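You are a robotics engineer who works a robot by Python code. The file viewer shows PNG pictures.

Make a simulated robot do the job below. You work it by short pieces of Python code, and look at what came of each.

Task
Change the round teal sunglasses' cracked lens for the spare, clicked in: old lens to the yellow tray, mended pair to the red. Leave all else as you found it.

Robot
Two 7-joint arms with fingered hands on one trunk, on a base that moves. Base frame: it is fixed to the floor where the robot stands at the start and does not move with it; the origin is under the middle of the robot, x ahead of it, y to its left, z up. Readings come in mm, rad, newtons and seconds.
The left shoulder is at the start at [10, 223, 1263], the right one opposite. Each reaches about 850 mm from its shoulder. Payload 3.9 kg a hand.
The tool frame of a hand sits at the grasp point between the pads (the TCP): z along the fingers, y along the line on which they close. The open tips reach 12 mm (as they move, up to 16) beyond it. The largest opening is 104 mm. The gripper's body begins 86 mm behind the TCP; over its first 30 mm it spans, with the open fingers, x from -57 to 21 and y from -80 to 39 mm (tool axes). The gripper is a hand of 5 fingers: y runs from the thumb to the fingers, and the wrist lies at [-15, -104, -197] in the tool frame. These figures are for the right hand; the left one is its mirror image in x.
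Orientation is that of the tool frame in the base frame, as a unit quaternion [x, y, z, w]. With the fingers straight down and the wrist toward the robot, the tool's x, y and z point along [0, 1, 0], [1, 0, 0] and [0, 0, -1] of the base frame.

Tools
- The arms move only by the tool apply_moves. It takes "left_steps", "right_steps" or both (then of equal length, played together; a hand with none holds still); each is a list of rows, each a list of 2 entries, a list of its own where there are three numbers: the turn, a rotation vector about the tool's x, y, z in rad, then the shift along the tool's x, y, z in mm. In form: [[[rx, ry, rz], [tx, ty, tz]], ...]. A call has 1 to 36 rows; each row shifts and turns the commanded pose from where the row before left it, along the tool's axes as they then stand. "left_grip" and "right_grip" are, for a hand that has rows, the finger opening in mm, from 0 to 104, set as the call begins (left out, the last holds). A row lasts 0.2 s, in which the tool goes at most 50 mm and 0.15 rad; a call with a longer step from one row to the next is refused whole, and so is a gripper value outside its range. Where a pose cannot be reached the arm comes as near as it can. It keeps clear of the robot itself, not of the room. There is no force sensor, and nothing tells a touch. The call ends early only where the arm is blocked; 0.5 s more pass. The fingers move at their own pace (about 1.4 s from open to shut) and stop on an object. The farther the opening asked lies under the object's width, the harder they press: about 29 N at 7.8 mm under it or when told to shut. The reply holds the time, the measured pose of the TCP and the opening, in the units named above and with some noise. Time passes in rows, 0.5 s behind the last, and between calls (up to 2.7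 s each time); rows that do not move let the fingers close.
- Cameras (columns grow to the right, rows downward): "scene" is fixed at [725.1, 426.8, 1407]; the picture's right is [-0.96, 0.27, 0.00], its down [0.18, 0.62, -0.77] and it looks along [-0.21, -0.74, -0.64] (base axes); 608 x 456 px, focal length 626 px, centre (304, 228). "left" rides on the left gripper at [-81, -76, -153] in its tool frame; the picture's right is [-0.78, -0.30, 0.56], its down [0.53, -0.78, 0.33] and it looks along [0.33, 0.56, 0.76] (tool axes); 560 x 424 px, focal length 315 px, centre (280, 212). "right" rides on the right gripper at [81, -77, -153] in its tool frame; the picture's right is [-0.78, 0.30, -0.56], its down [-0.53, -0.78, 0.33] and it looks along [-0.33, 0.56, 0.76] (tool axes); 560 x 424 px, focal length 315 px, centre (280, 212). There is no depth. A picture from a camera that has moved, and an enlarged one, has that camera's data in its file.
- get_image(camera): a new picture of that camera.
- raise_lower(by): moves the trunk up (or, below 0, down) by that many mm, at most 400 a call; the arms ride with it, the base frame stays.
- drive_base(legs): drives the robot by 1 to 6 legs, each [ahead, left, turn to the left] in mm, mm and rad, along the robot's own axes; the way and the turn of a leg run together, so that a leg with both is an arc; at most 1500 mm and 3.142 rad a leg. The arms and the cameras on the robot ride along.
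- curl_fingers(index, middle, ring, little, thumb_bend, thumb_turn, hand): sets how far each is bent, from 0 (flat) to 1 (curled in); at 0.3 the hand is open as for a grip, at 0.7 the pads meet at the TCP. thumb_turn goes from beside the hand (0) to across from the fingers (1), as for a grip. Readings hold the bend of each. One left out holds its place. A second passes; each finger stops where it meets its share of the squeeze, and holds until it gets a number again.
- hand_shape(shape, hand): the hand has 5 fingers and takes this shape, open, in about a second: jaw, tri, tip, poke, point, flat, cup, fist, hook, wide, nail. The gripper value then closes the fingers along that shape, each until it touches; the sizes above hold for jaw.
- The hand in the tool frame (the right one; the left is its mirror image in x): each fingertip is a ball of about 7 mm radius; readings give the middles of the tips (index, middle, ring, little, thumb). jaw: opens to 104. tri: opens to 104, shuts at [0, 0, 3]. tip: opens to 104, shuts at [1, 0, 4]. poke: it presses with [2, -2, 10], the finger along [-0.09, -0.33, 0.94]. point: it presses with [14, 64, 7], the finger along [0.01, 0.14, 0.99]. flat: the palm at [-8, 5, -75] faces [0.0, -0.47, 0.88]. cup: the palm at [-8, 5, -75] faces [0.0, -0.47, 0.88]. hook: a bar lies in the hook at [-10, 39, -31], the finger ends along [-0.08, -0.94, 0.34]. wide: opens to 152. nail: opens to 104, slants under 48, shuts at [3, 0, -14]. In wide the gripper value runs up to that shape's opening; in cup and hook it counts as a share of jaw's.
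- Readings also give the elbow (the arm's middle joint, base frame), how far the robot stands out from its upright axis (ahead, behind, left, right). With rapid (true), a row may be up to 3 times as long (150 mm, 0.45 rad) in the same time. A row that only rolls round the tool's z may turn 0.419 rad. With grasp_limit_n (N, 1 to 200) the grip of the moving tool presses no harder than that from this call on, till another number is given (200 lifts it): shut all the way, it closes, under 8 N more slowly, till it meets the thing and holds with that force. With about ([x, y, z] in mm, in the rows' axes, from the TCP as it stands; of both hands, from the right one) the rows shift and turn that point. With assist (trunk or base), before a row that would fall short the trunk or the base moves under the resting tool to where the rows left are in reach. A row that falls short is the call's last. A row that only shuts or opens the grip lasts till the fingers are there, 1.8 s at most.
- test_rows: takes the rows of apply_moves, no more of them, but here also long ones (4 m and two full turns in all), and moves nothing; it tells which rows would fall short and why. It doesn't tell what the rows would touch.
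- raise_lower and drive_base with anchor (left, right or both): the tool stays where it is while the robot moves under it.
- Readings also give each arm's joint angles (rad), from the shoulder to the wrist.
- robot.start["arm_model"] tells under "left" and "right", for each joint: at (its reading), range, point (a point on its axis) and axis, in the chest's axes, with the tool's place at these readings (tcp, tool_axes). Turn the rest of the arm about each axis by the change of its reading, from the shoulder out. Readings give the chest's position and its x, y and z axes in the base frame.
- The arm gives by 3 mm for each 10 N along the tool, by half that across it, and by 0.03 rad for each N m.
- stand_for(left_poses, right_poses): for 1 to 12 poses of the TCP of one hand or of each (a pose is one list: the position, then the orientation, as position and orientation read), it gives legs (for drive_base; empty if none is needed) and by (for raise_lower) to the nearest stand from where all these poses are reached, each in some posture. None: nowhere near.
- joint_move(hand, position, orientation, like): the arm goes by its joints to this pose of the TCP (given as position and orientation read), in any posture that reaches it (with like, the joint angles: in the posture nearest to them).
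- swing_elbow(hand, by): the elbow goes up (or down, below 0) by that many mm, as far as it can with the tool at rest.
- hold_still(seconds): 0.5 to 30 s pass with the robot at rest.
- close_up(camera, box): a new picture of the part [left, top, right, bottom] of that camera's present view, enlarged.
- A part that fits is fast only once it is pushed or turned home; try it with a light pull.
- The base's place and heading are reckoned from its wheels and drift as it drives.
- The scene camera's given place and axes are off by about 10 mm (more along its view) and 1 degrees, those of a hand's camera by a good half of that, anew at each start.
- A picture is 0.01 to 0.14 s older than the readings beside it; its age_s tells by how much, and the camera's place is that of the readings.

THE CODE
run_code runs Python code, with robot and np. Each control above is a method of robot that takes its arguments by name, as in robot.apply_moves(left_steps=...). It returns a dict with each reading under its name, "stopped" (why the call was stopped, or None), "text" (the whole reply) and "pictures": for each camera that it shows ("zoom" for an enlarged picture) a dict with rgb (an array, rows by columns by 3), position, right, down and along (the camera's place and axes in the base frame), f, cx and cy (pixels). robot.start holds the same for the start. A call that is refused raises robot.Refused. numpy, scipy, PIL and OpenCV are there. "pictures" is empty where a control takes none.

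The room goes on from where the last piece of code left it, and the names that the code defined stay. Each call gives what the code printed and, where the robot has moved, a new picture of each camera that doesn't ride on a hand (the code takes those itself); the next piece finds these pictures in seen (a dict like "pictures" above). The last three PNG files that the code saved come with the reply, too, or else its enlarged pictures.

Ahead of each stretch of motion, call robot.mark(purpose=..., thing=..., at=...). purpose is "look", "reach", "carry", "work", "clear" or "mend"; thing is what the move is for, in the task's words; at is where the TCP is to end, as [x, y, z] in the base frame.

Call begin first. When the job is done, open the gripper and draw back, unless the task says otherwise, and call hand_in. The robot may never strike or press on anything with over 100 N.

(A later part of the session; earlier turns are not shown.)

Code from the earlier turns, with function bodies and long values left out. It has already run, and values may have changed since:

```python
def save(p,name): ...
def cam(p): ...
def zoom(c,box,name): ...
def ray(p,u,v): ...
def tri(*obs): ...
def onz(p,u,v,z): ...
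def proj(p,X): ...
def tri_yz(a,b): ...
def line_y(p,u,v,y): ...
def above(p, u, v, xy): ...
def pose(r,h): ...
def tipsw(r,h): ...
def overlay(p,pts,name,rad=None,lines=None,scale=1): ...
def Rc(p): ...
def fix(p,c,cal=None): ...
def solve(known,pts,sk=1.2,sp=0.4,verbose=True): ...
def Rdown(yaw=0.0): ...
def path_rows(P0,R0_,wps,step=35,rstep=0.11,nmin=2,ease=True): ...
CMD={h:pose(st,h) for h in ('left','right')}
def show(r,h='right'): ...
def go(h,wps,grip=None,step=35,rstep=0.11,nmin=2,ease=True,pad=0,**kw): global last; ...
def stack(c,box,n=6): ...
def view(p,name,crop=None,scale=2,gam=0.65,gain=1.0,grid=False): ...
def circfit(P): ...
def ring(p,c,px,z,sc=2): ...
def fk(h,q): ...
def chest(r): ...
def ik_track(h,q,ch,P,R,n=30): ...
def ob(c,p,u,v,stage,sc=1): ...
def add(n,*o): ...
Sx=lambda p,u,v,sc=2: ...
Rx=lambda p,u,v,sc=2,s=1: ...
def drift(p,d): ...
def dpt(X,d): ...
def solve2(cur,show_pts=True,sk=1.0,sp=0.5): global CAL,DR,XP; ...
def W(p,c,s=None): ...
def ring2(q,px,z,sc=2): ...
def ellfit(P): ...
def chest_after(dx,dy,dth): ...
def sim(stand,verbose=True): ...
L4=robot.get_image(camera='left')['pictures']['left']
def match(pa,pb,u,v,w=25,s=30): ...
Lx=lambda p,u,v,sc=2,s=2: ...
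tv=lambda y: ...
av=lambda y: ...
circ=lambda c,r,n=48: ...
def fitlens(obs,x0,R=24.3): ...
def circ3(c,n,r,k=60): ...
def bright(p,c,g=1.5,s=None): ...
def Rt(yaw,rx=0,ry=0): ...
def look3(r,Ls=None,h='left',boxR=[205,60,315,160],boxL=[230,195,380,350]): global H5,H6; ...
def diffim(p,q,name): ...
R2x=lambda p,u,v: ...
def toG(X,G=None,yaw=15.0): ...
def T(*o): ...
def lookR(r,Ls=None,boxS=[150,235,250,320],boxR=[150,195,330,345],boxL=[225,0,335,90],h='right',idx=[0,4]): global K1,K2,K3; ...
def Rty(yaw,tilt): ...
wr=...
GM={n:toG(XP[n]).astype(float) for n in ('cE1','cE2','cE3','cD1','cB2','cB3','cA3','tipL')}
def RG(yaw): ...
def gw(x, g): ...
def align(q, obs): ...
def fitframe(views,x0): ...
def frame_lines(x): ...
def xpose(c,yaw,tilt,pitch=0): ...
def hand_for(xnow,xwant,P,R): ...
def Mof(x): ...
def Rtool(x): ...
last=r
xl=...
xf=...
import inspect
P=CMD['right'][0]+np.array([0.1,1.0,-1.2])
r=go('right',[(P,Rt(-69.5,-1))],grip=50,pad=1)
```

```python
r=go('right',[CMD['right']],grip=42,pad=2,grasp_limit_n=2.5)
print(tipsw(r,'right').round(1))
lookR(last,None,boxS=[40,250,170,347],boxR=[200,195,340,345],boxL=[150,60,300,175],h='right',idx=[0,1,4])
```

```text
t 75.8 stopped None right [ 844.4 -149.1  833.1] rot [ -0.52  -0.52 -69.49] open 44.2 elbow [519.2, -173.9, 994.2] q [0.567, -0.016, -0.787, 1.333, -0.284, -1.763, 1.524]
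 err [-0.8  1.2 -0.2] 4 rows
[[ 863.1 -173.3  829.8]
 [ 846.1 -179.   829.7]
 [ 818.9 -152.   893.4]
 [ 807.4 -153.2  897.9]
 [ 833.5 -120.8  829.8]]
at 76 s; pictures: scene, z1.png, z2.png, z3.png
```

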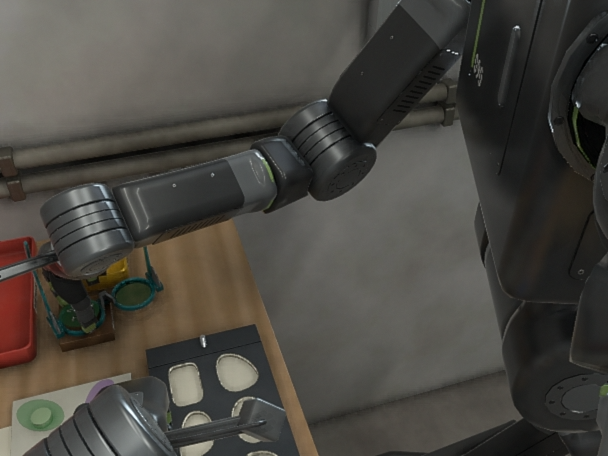

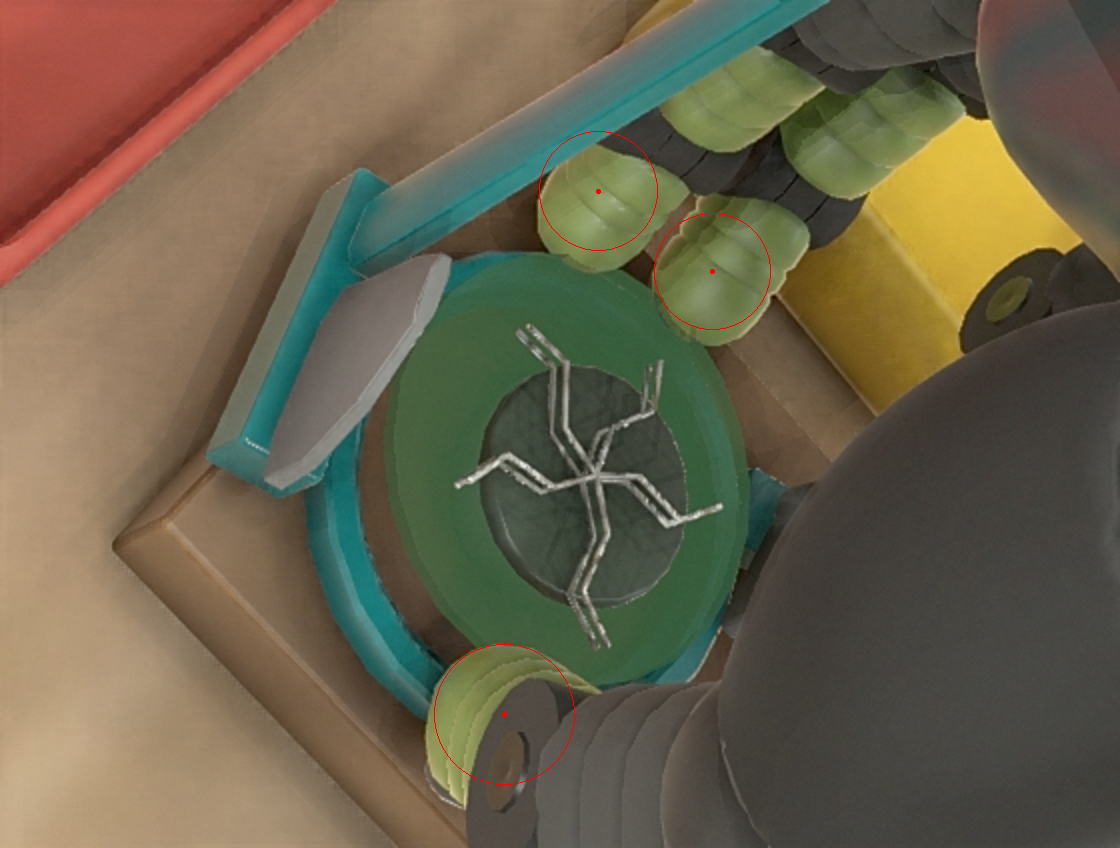

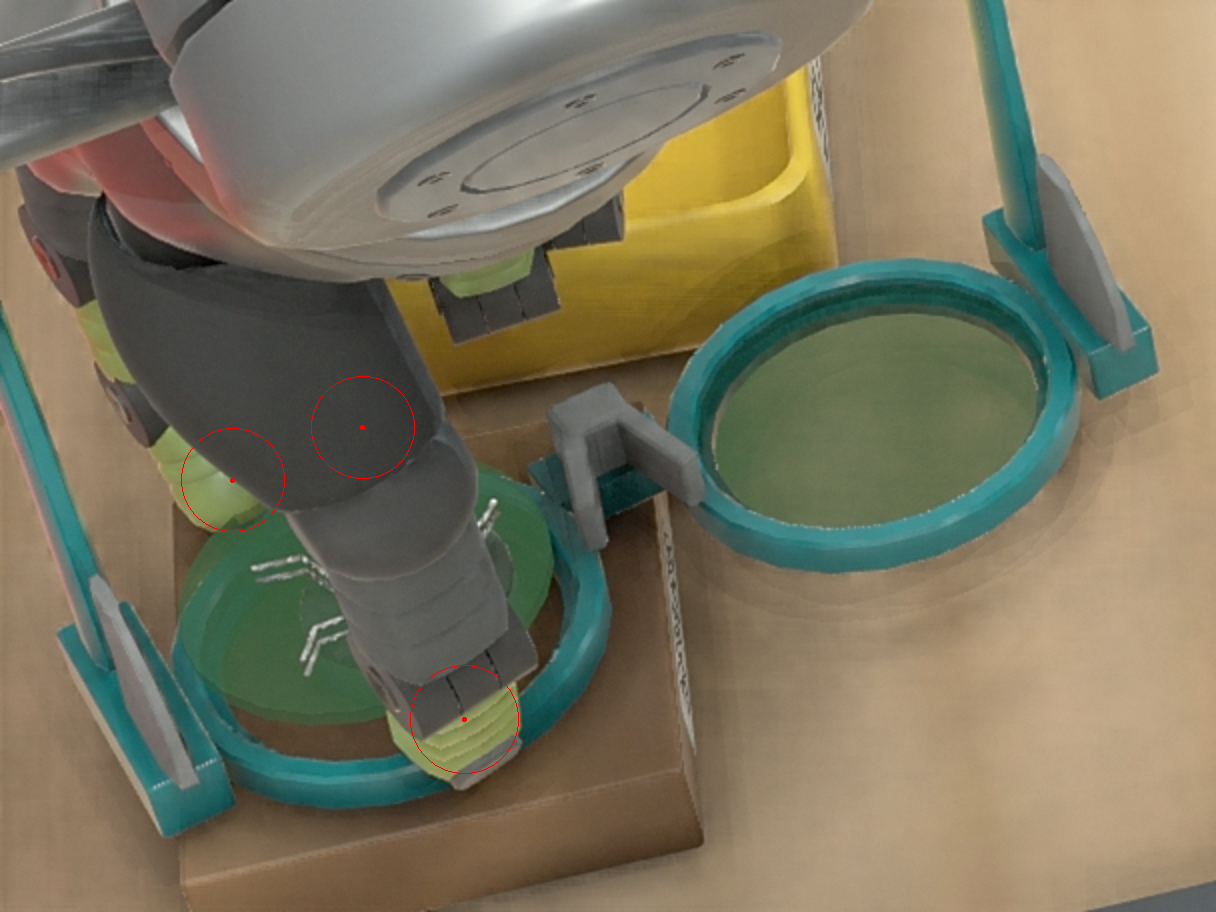

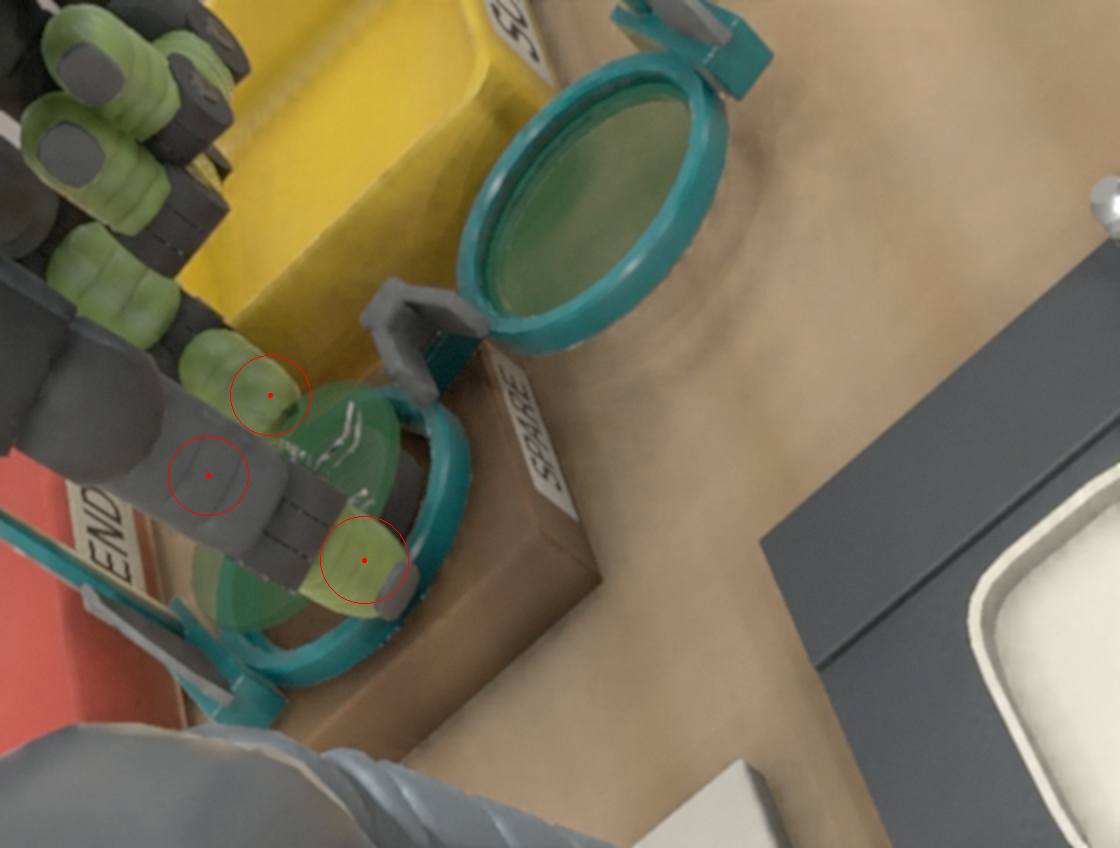

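```python
print([ (j['range']) for j in robot.start['arm_model']['right']['joints']] if 'joints' in robot.start['arm_model']['right'] else robot.start['arm_model']['right'])
P0=CMD['right'][0].copy(); a_=av(-69.5); t_=tv(-69.5); Z=np.array([0,0,1.])
print(a_,t_)
wps=[(P0+13*Z-2*a_,Rt(-69.5,-1)),(P0+42*Z-19*a_+12*t_,Rt(-69.5,-1)),(P0+58*Z-35*a_+55*t_,Rt(-66,-1,2)),(np.array([827,-262,882.]),Rt(-55,0,5))]
rows=path_rows(*CMD['right'],wps,16,0.11,2,True)
print(len(rows)); print(robot.test_rows(right_steps=rows)['text'][:600])
```

```text
{'at': [-0.25429, 0.3461, 0.25674, 2.41693, 0.41469, -1.5406, 0.09564], 'range': [[-1.15192, 2.96706], [-0.40143, 2.56563], [-2.56563, 2.56563], [0.03491, 2.51327], [-2.86234, 2.86234], [-2.00713, 2.00713], [-3.00197, 3.00197]], 'point': [[40.1, -152.7, 0.7], [40.1, -222.2, 0.8], [16.8, -255.6, -88.7], [-18.3, -338.3, -300.6], [71.5, -337.1, -259.4], [238.5, -317.4, -141.1], [271.7, -317.4, -184.9]], 'axis': [[0.0, -1.0, 0.0007], [-0.9678, 0.0002, 0.2516], [-0.2367, -0.3398, -0.9102], [-0.1633, -0.9096, 0.382], [0.8121, 0.0959, 0.5755], [0.0763, -0.9954, 0.0582], [0.6028, -0.0005, -0.7979]], 'slides': [False, False, False, False, False, False, False], 'tcp': [343.2, -302.5, -338.2], 'tool_axes': [[0.0, 1.0, -0.0006], [1.0, 0.0, 0.0012], [0.0012, -0.0006, -1.0]]}
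[0.93667219 0.35020738 0.        ] [ 0.35020738 -0.93667219  0.        ]
12
every row is in reach
right fingertips at the last pose, as now bent (base frame): [[851.0, -279.0, 878.0], [836.0, -290.0, 877.0], [798.0, -273.0, 939.0], [787.0, -279.0, 943.0], [809.0, -236.0, 879.0]]
at 76 s; pictures: scene
```

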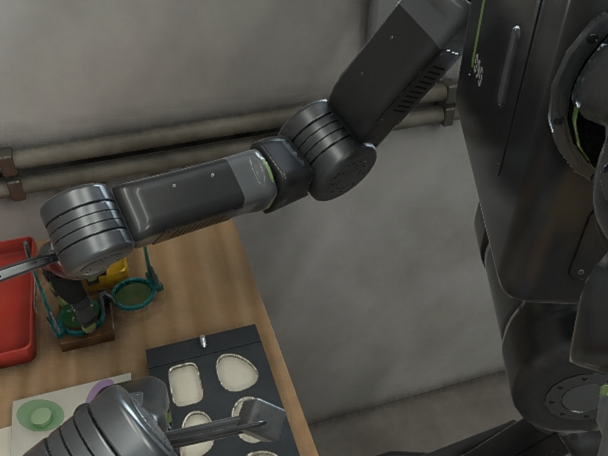

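```python
robot.mark(purpose='carry',thing='old (cracked) lens to the yellow tray',at=[827,-262,882])
r=go('right',wps,step=12,pad=0)
K1=zoom('right',[100,60,480,350],'z1.png'); view(W(K1,'right'),'z1.png',gam=0.7,gain=1.1)
K2=zoom('scene',[10,170,210,320],'z2.png'); view(K2,'z2.png',gam=0.7,gain=1.2)
K3=zoom('left',[100,0,340,180],'z3.png'); view(K3,'z3.png',gam=0.7,gain=1.1)
```

```text
t 79.4 stopped None right [ 826.5 -261.3  882.3] rot [  4.55  -2.19 -54.77] open 43.6 elbow [460.7, -275.9, 995.2] q [0.51, 0.328, -0.62, 1.679, -0.017, -1.6, 1.196]
 err [-0.5  0.7  0.3] 16 rows
at 79 s; pictures: scene, z1.png, z2.png, z3.png
```

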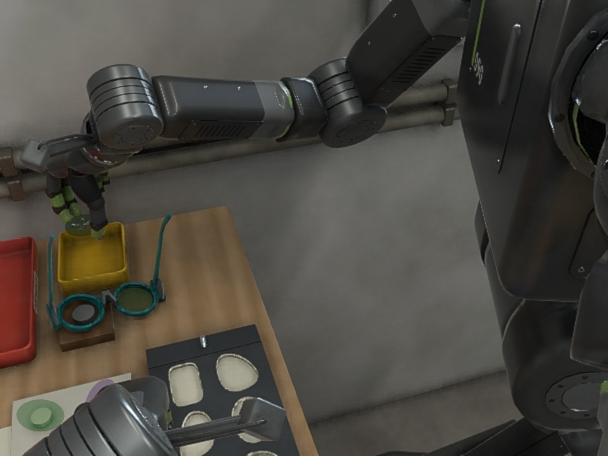

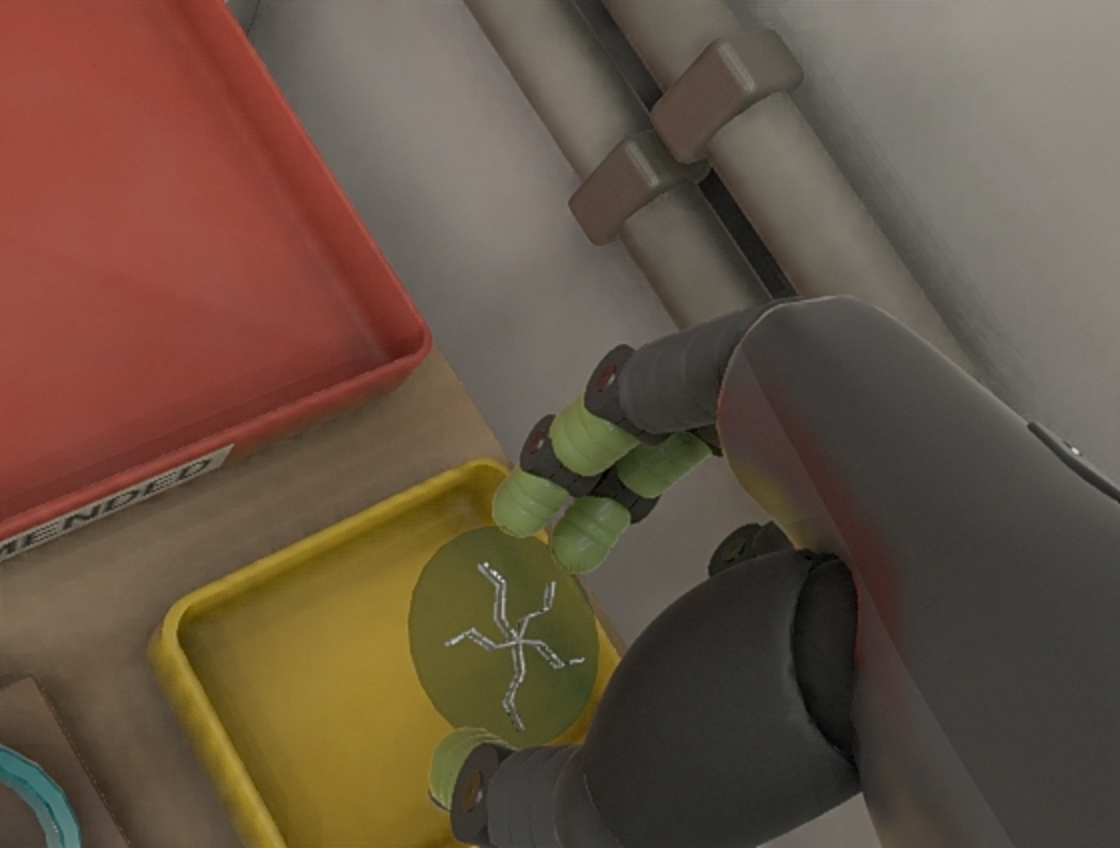

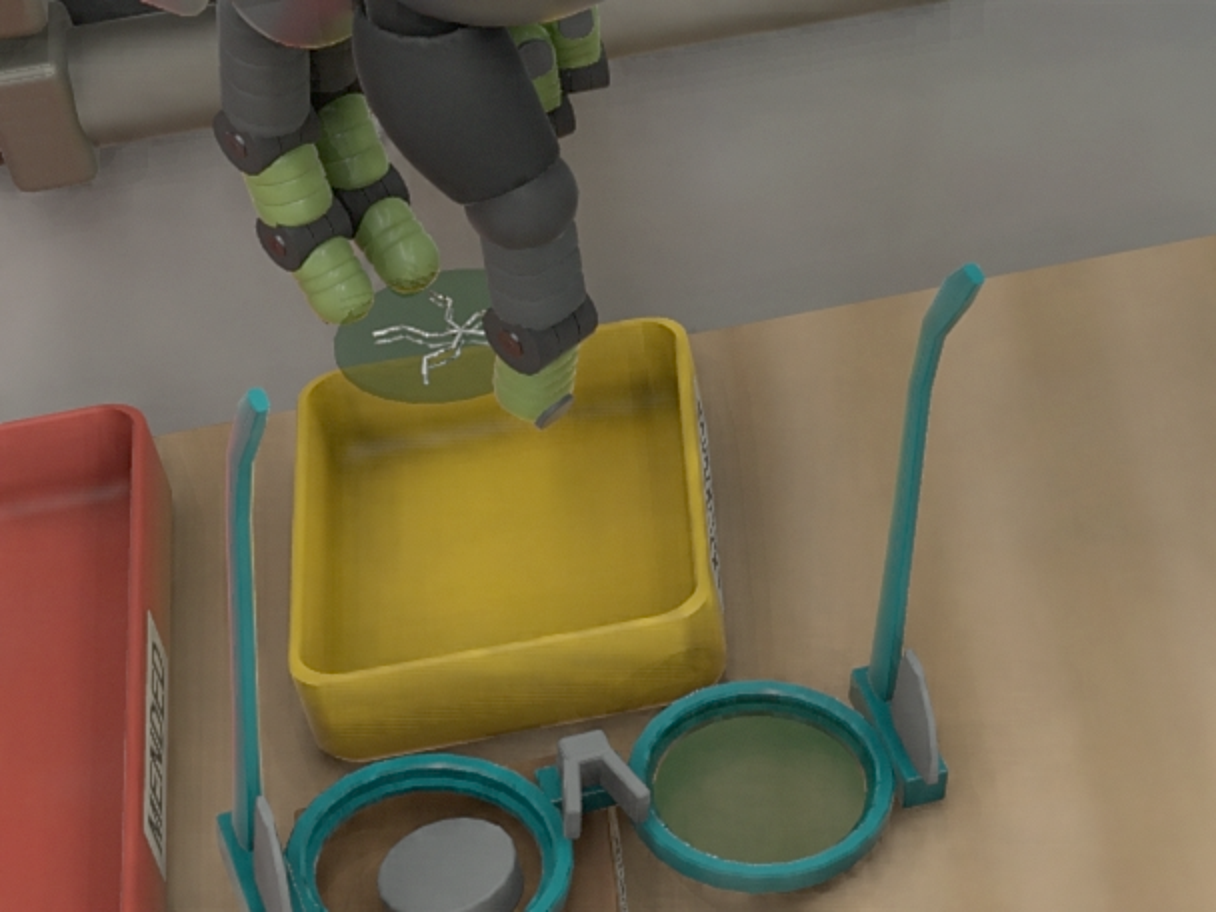

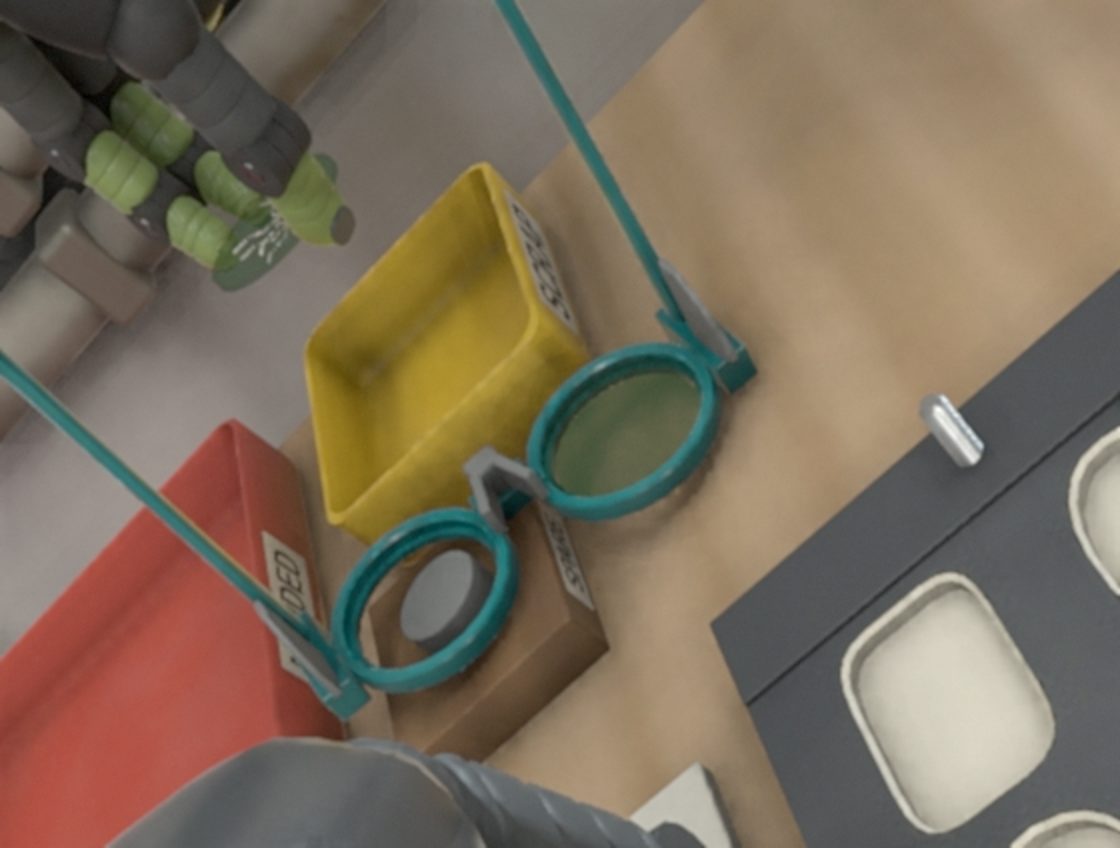

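```python
S=W(K2,'scene'); Lq=W(K3,'left'); Rq=W(K1,'right')
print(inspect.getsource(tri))
for n,(s,l) in dict(nl=((303,672),(332,520)),nr=((708,600),(535,310)),fr=((680,322),(482,166)),fl=((303,388),(308,350))).items():
    print(n,tri([(S,s[0]/2,s[1]/2),(Lq,l[0]/2,l[1]/2)]) , ring2(S,[s],828.5).round(1))
print('right cam',ring2(Rq,[(172,615),(492,466)],828.5).round(1))
K4=zoom('left',[0,0,280,212],'z3.png'); view(K4,'z3.png',gam=0.7,gain=1.1)
K5=zoom('scene',[0,50,240,230],'z2.png'); 
Pc,Rc=pose(r,'right'); cam=Pc+Rc@np.array([81,-77,-153]); wr=Pc+Rc@np.array([-15,-104,-197])
overlay(bright(K5,'scene',1.4),[cam,wr],'z2.png',20,scale=2); print(cam,wr)
```

```text
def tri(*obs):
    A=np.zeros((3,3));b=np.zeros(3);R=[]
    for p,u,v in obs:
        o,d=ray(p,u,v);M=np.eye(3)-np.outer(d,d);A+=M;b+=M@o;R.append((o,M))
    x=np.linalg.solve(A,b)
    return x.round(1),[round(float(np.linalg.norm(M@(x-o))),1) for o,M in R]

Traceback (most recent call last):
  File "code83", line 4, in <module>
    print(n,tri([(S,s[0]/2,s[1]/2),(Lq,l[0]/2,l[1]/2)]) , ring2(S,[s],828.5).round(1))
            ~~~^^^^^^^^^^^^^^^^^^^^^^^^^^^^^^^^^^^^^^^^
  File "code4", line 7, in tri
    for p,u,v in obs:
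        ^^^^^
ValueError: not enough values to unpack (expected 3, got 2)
at 79 s; pictures: none, as the robot has not moved
```

```python
for n,(s,l) in dict(nl=((303,672),(332,520)),nr=((708,600),(535,310)),fr=((680,322),(482,166)),fl=((303,388),(308,350))).items():
    print(n,tri((S,s[0]/2,s[1]/2),(Lq,l[0]/2,l[1]/2)) , ring2(S,[s],828.5).round(1))
print('right cam',ring2(Rq,[(172,615),(492,466)],828.5).round(1))
K4=zoom('left',[0,0,280,212],'z3.png'); view(K4,'z3.png',gam=0.7,gain=1.1)
K5=zoom('scene',[0,50,240,230],'z2.png'); 
Pc,Rc=pose(r,'right'); cam=Pc+Rc@np.array([81,-77,-153]); wr=Pc+Rc@np.array([-15,-104,-197])
overlay(bright(K5,'scene',1.4),[cam,wr],'z2.png',20,scale=2); print(cam,wr)
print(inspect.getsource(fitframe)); print({k:np.round(v,1) for k,v in GM.items()})
```

```text
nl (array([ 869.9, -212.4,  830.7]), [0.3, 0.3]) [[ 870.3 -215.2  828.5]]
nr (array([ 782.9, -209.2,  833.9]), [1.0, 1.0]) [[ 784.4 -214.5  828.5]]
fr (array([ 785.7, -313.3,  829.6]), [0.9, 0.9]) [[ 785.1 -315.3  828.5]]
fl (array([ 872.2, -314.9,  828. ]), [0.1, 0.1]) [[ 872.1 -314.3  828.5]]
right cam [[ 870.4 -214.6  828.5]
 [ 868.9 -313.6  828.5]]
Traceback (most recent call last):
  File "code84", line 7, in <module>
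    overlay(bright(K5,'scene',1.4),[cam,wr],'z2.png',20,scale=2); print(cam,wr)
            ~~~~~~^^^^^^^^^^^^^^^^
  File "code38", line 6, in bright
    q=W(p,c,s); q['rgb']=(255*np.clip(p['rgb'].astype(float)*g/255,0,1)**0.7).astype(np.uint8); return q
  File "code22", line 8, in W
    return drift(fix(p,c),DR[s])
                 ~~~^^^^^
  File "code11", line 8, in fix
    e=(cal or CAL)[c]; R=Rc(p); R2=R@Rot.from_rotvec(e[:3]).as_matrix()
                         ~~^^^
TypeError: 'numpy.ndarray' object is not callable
at 79 s; pictures: z3.png, z2.png
```

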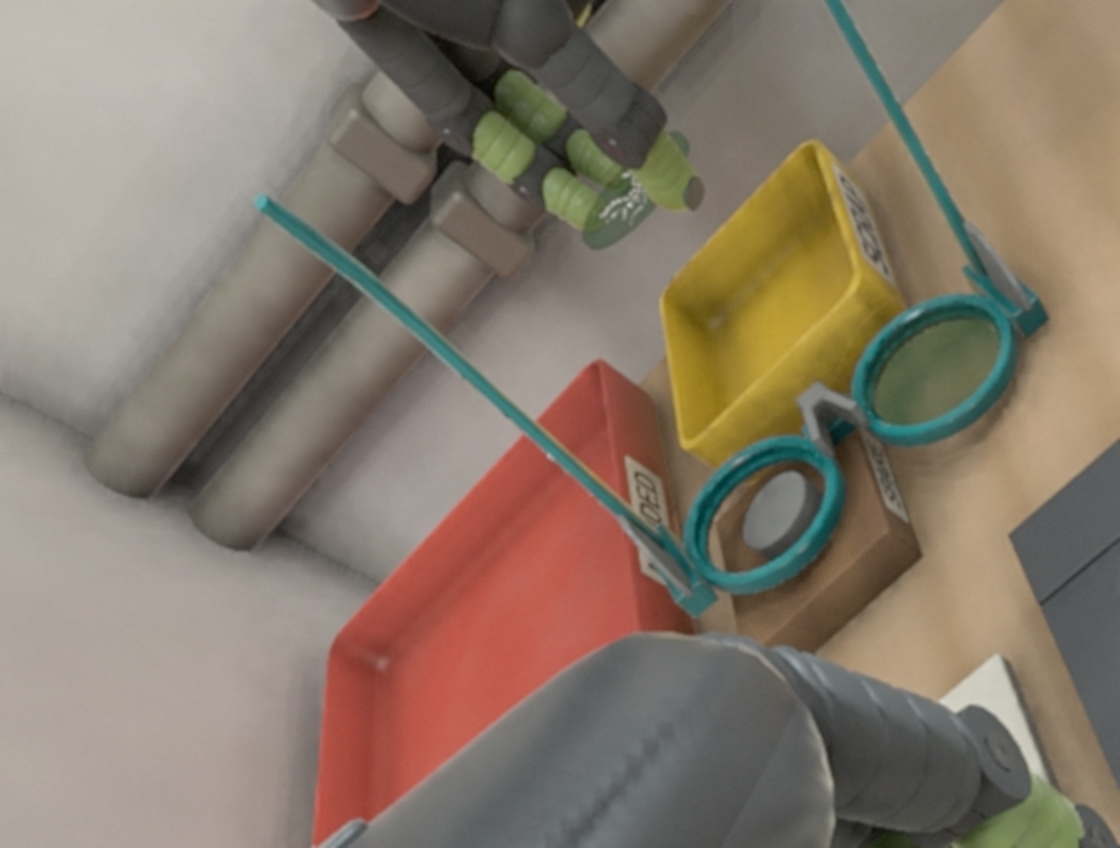

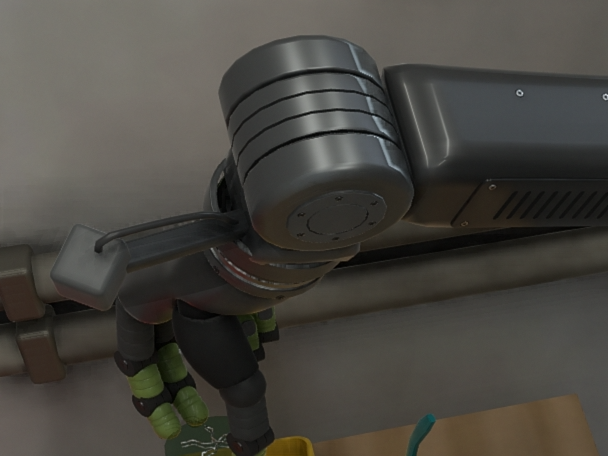

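```python
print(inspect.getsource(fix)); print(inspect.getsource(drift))
import linecache
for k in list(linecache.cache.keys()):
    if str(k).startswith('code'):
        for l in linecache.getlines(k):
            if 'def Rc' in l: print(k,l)
```

```text
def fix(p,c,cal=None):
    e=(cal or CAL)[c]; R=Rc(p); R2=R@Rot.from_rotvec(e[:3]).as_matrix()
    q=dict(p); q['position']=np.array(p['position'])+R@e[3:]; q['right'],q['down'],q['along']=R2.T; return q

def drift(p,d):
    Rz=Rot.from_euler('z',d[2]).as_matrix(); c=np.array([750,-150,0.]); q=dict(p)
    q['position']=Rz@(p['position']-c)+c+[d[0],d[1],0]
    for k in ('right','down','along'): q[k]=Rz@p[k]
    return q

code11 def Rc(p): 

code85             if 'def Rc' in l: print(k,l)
at 79 s; pictures: none, as the robot has not moved
```

```python
ls=linecache.getlines('code11'); i=[k for k,l in enumerate(ls) if 'def Rc' in l][0]; print(''.join(ls[i:i+3]))
exec(''.join(ls[i:i+2]))
L4=W(K4,'left')
TT=tri((S,257/2,400/2),(L4,262/2,203/2)); print('near temple tip',TT)
Pq,Rq_=pose(r,'right'); cam=Pq+Rq_@np.array([81,-77,-153]); wr=Pq+Rq_@np.array([-15,-104,-197])
overlay(bright(K5,'scene',1.4),[cam,wr],'z2.png',20,scale=2); print(cam,wr)
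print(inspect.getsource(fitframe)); print({k:list(np.round(v,1)) for k,v in GM.items()}); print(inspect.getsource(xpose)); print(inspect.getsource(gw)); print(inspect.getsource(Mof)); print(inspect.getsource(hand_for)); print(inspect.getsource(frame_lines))
```

```text
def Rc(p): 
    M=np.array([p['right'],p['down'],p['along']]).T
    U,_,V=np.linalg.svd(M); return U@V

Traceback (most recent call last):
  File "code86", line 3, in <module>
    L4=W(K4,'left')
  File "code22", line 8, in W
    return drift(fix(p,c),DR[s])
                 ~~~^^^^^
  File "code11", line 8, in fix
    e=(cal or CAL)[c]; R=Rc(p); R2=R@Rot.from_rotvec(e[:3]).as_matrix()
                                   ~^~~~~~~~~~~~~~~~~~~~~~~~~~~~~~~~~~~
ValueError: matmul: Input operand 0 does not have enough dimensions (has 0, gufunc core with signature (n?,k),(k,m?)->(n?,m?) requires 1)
at 79 s; pictures: none, as the robot has not moved
```

```python
def Rc(p):
    M=np.array([p['right'],p['down'],p['along']]).T
    U,_,V=np.linalg.svd(M); return U@V
L4=W(K4,'left')
TT=tri((S,257/2,400/2),(L4,262/2,203/2)); print('near temple tip',TT)
Pq,Rq_=pose(r,'right'); cam=Pq+Rq_@np.array([81,-77,-153]); wr=Pq+Rq_@np.array([-15,-104,-197])
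overlay(bright(K5,'scene',1.4),[cam,wr],'z2.png',20,scale=2); print(cam,wr)
print({k:np.round(v,1).tolist() for k,v in GM.items()})
```

```text
near temple tip (array([ 841.9, -127.5,  972.1]), [0.2, 0.2])
[ 837.69660083 -159.64836246 1041.80103672] [ 740.98003811 -194.95648091 1077.58152394]
{'cE1': [-6.3, -5.8, 3.3], 'cE2': [-5.2, -13.2, 3.9], 'cE3': [-9.8, -17.5, 4.7], 'cD1': [1.9, -4.2, 3.4], 'cB2': [-7.2, 10.5, 3.8], 'cB3': [-6.0, 16.5, 3.9], 'cA3': [-19.1, 4.1, 4.4], 'tipL': [30.4, -4.2, 146.0], 'c0': [-2.8, 0.2, 2.8], 'Lo_m1': [36.2, -13.9, 9.2], 'Lo_m0': [36.2, -13.9, 0.0], 'Lo_p1': [36.2, 20.1, 9.2], 'Lo_p0': [36.2, 20.1, 0.0], 'Li_m1': [27.6, -13.9, 9.2], 'Li_m0': [27.6, -13.9, 0.0], 'Ri_m1': [-97.1, -13.9, 9.2], 'Ri_m0': [-97.1, -13.9, 0.0], 'Ri_p1': [-97.1, 20.1, 9.2], 'Ro_m1': [-105.7, -13.9, 9.2], 'Ro_m0': [-105.7, -13.9, 0.0], 'Ro_p1': [-105.7, 20.1, 9.2], 'ap_p': [-30.8, 14.2, 15.0], 'ap_m': [-38.8, 14.2, 15.0], 'br_p': [-26.4, 15.3, 5.7], 'br_m': [-43.2, 15.3, 5.7], 'cC3': [11.5, 11.2, 4.4], 'cC2': [5.5, 9.9, 3.6], 'cD3': [12.2, -8.6, 4.0], 'cD2': [8.4, -3.4, 3.4]}
at 79 s; pictures: z2.png
```

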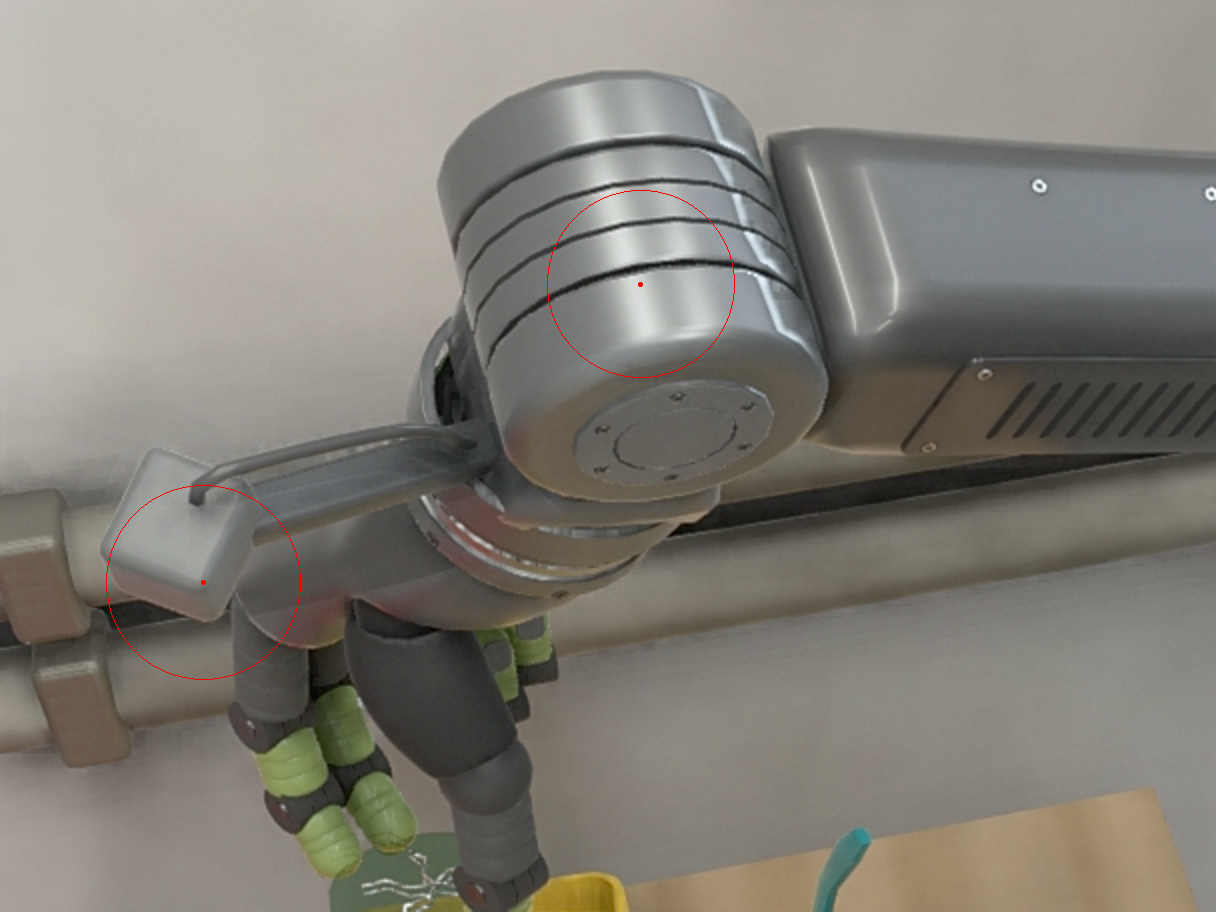

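```python
robot.mark(purpose='carry',thing='old (cracked) lens to the yellow tray',at=[824.5,-262.5,820])
r=go('right',[(np.array([824.5,-262.5,820.]),Rt(-55,0,7))],step=14,pad=0)
print(tipsw(r,'right').round(1))
lookR(r,None,boxS=[10,140,210,290],boxR=[150,150,400,340],boxL=[60,0,300,180],h='right',idx=[0,1,4])
```

```text
t 81.0 stopped None right [ 824.4 -259.6  820.6] rot [  6.32  -3.29 -54.7 ] open 42.1 elbow [439.0, -265.1, 982.4] q [0.431, 0.325, -0.642, 1.569, -0.063, -1.405, 1.267]
 err [-0.1  2.9  0.6] 6 rows
[[ 848.7 -278.4  818.1]
 [ 834.  -287.7  815.8]
 [ 794.7 -272.6  874.6]
 [ 784.2 -278.1  881.1]
 [ 806.9 -234.7  817.7]]
at 81 s; pictures: scene, z1.png, z2.png, z3.png
```

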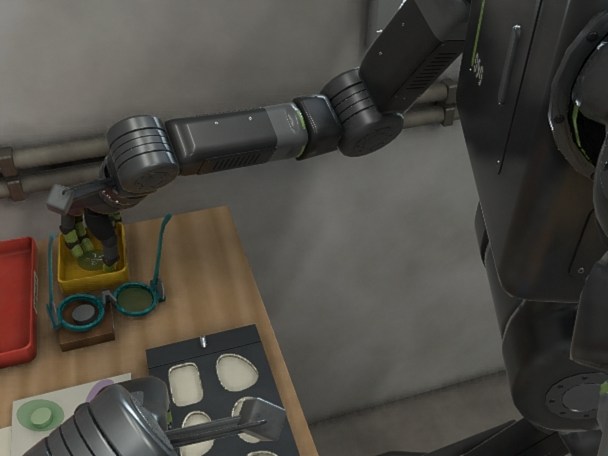

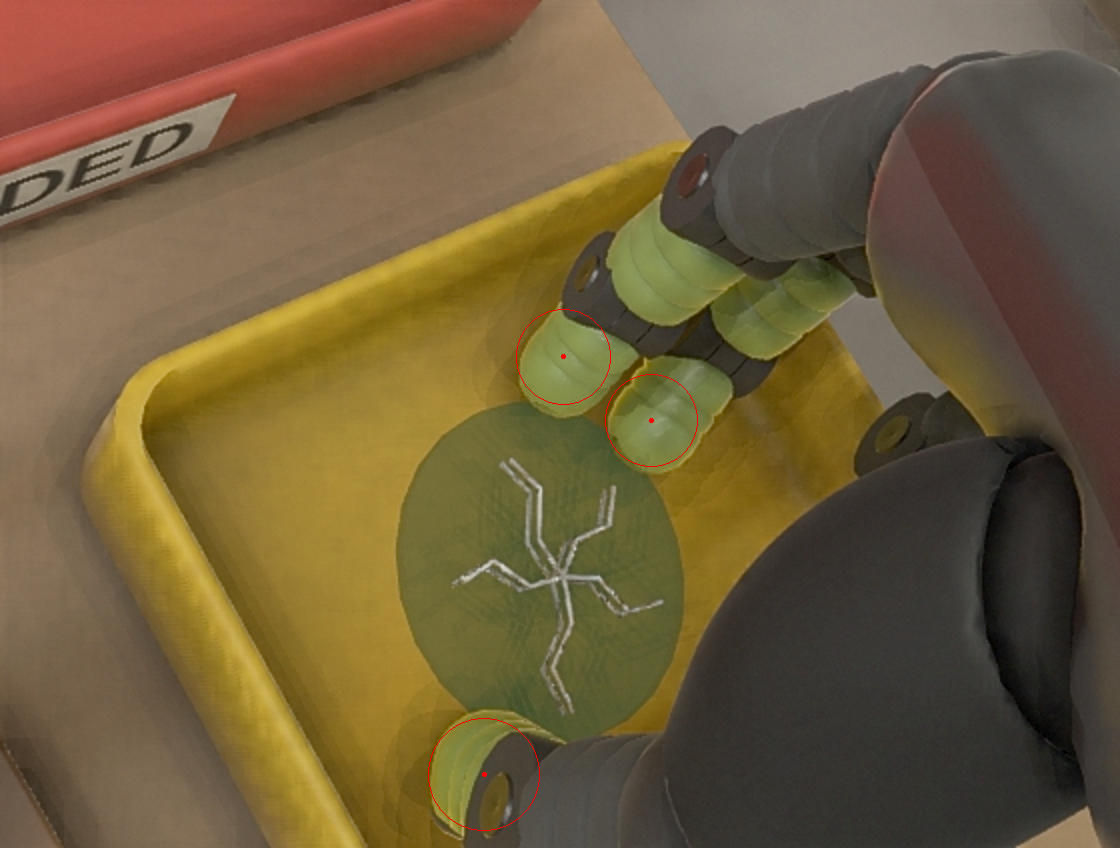

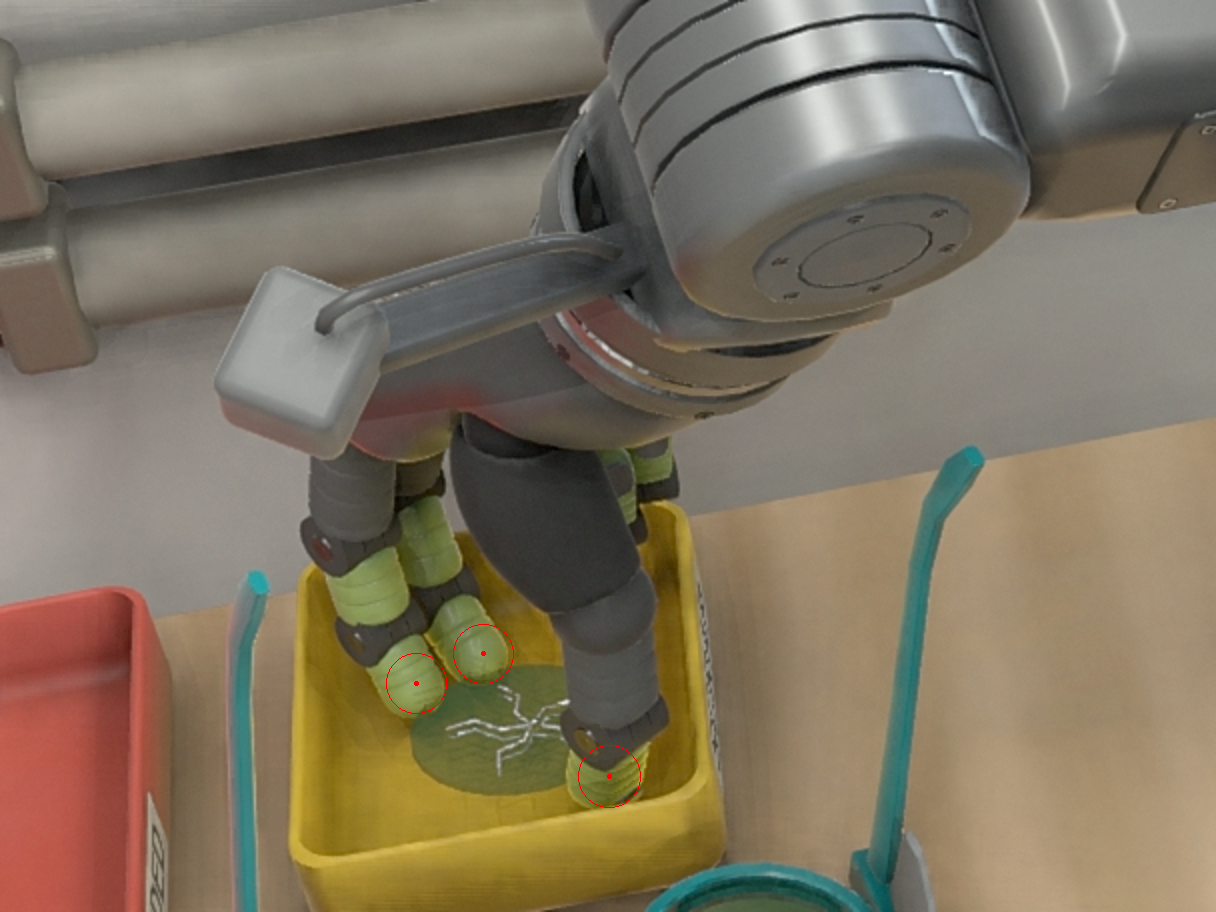

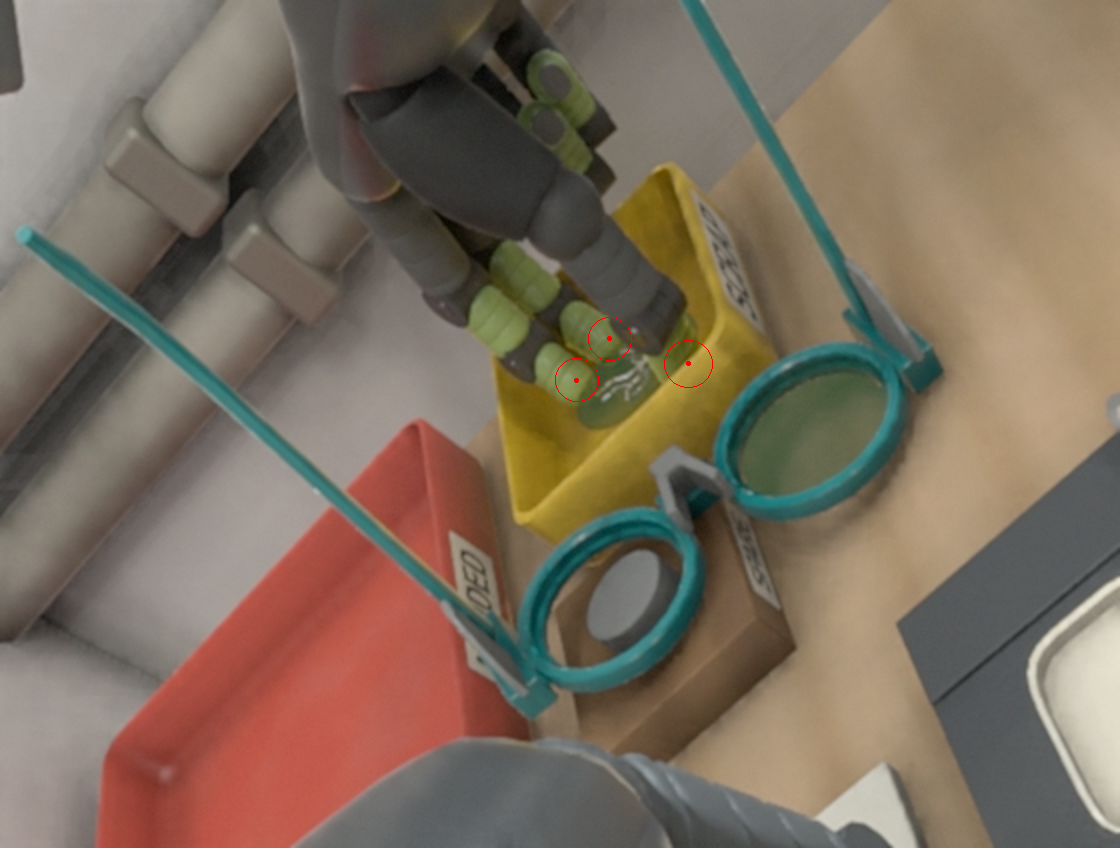

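```python
robot.mark(purpose='clear',thing='old (cracked) lens',at=[824,-260,890])
r=go('right',[(np.array([824.5,-263,817.5]),Rt(-55,0,7))],grip=53,nmin=1,pad=2)
r=go('right',[(np.array([824.5,-263,850]),Rt(-55,0,7)),(np.array([820,-245,895]),Rt(-60,0,7))],step=22)
K2=zoom('scene',[40,250,180,355],'z2.png'); view(K2,'z2.png',gam=0.7,gain=1.4)
K3=zoom('left',[160,55,290,165],'z3.png'); view(K3,'z3.png',gam=0.7,gain=1.2)
K1=zoom('right',[0,130,390,424],'z1.png'); view(K1,'z1.png',gam=0.7,gain=1.2)
```

```text
t 82.1 stopped None right [ 825.1 -261.   817.3] rot [  6.24  -3.37 -54.7 ] open 53.4 elbow [439.0, -265.1, 982.4] q [0.428, 0.326, -0.642, 1.564, -0.065, -1.398, 1.269]
 err [ 0.6  2.  -0.2] 3 rows
t 83.6 stopped None right [ 819.6 -242.   895.6] rot [  6.37  -3.65 -59.85] open 53.5 elbow [460.7, -263.2, 987.0] q [0.496, 0.29, -0.621, 1.742, -0.077, -1.691, 1.288]
 err [-0.4  3.   0.6] 5 rows
at 84 s; pictures: scene, z2.png, z3.png, z1.png
```

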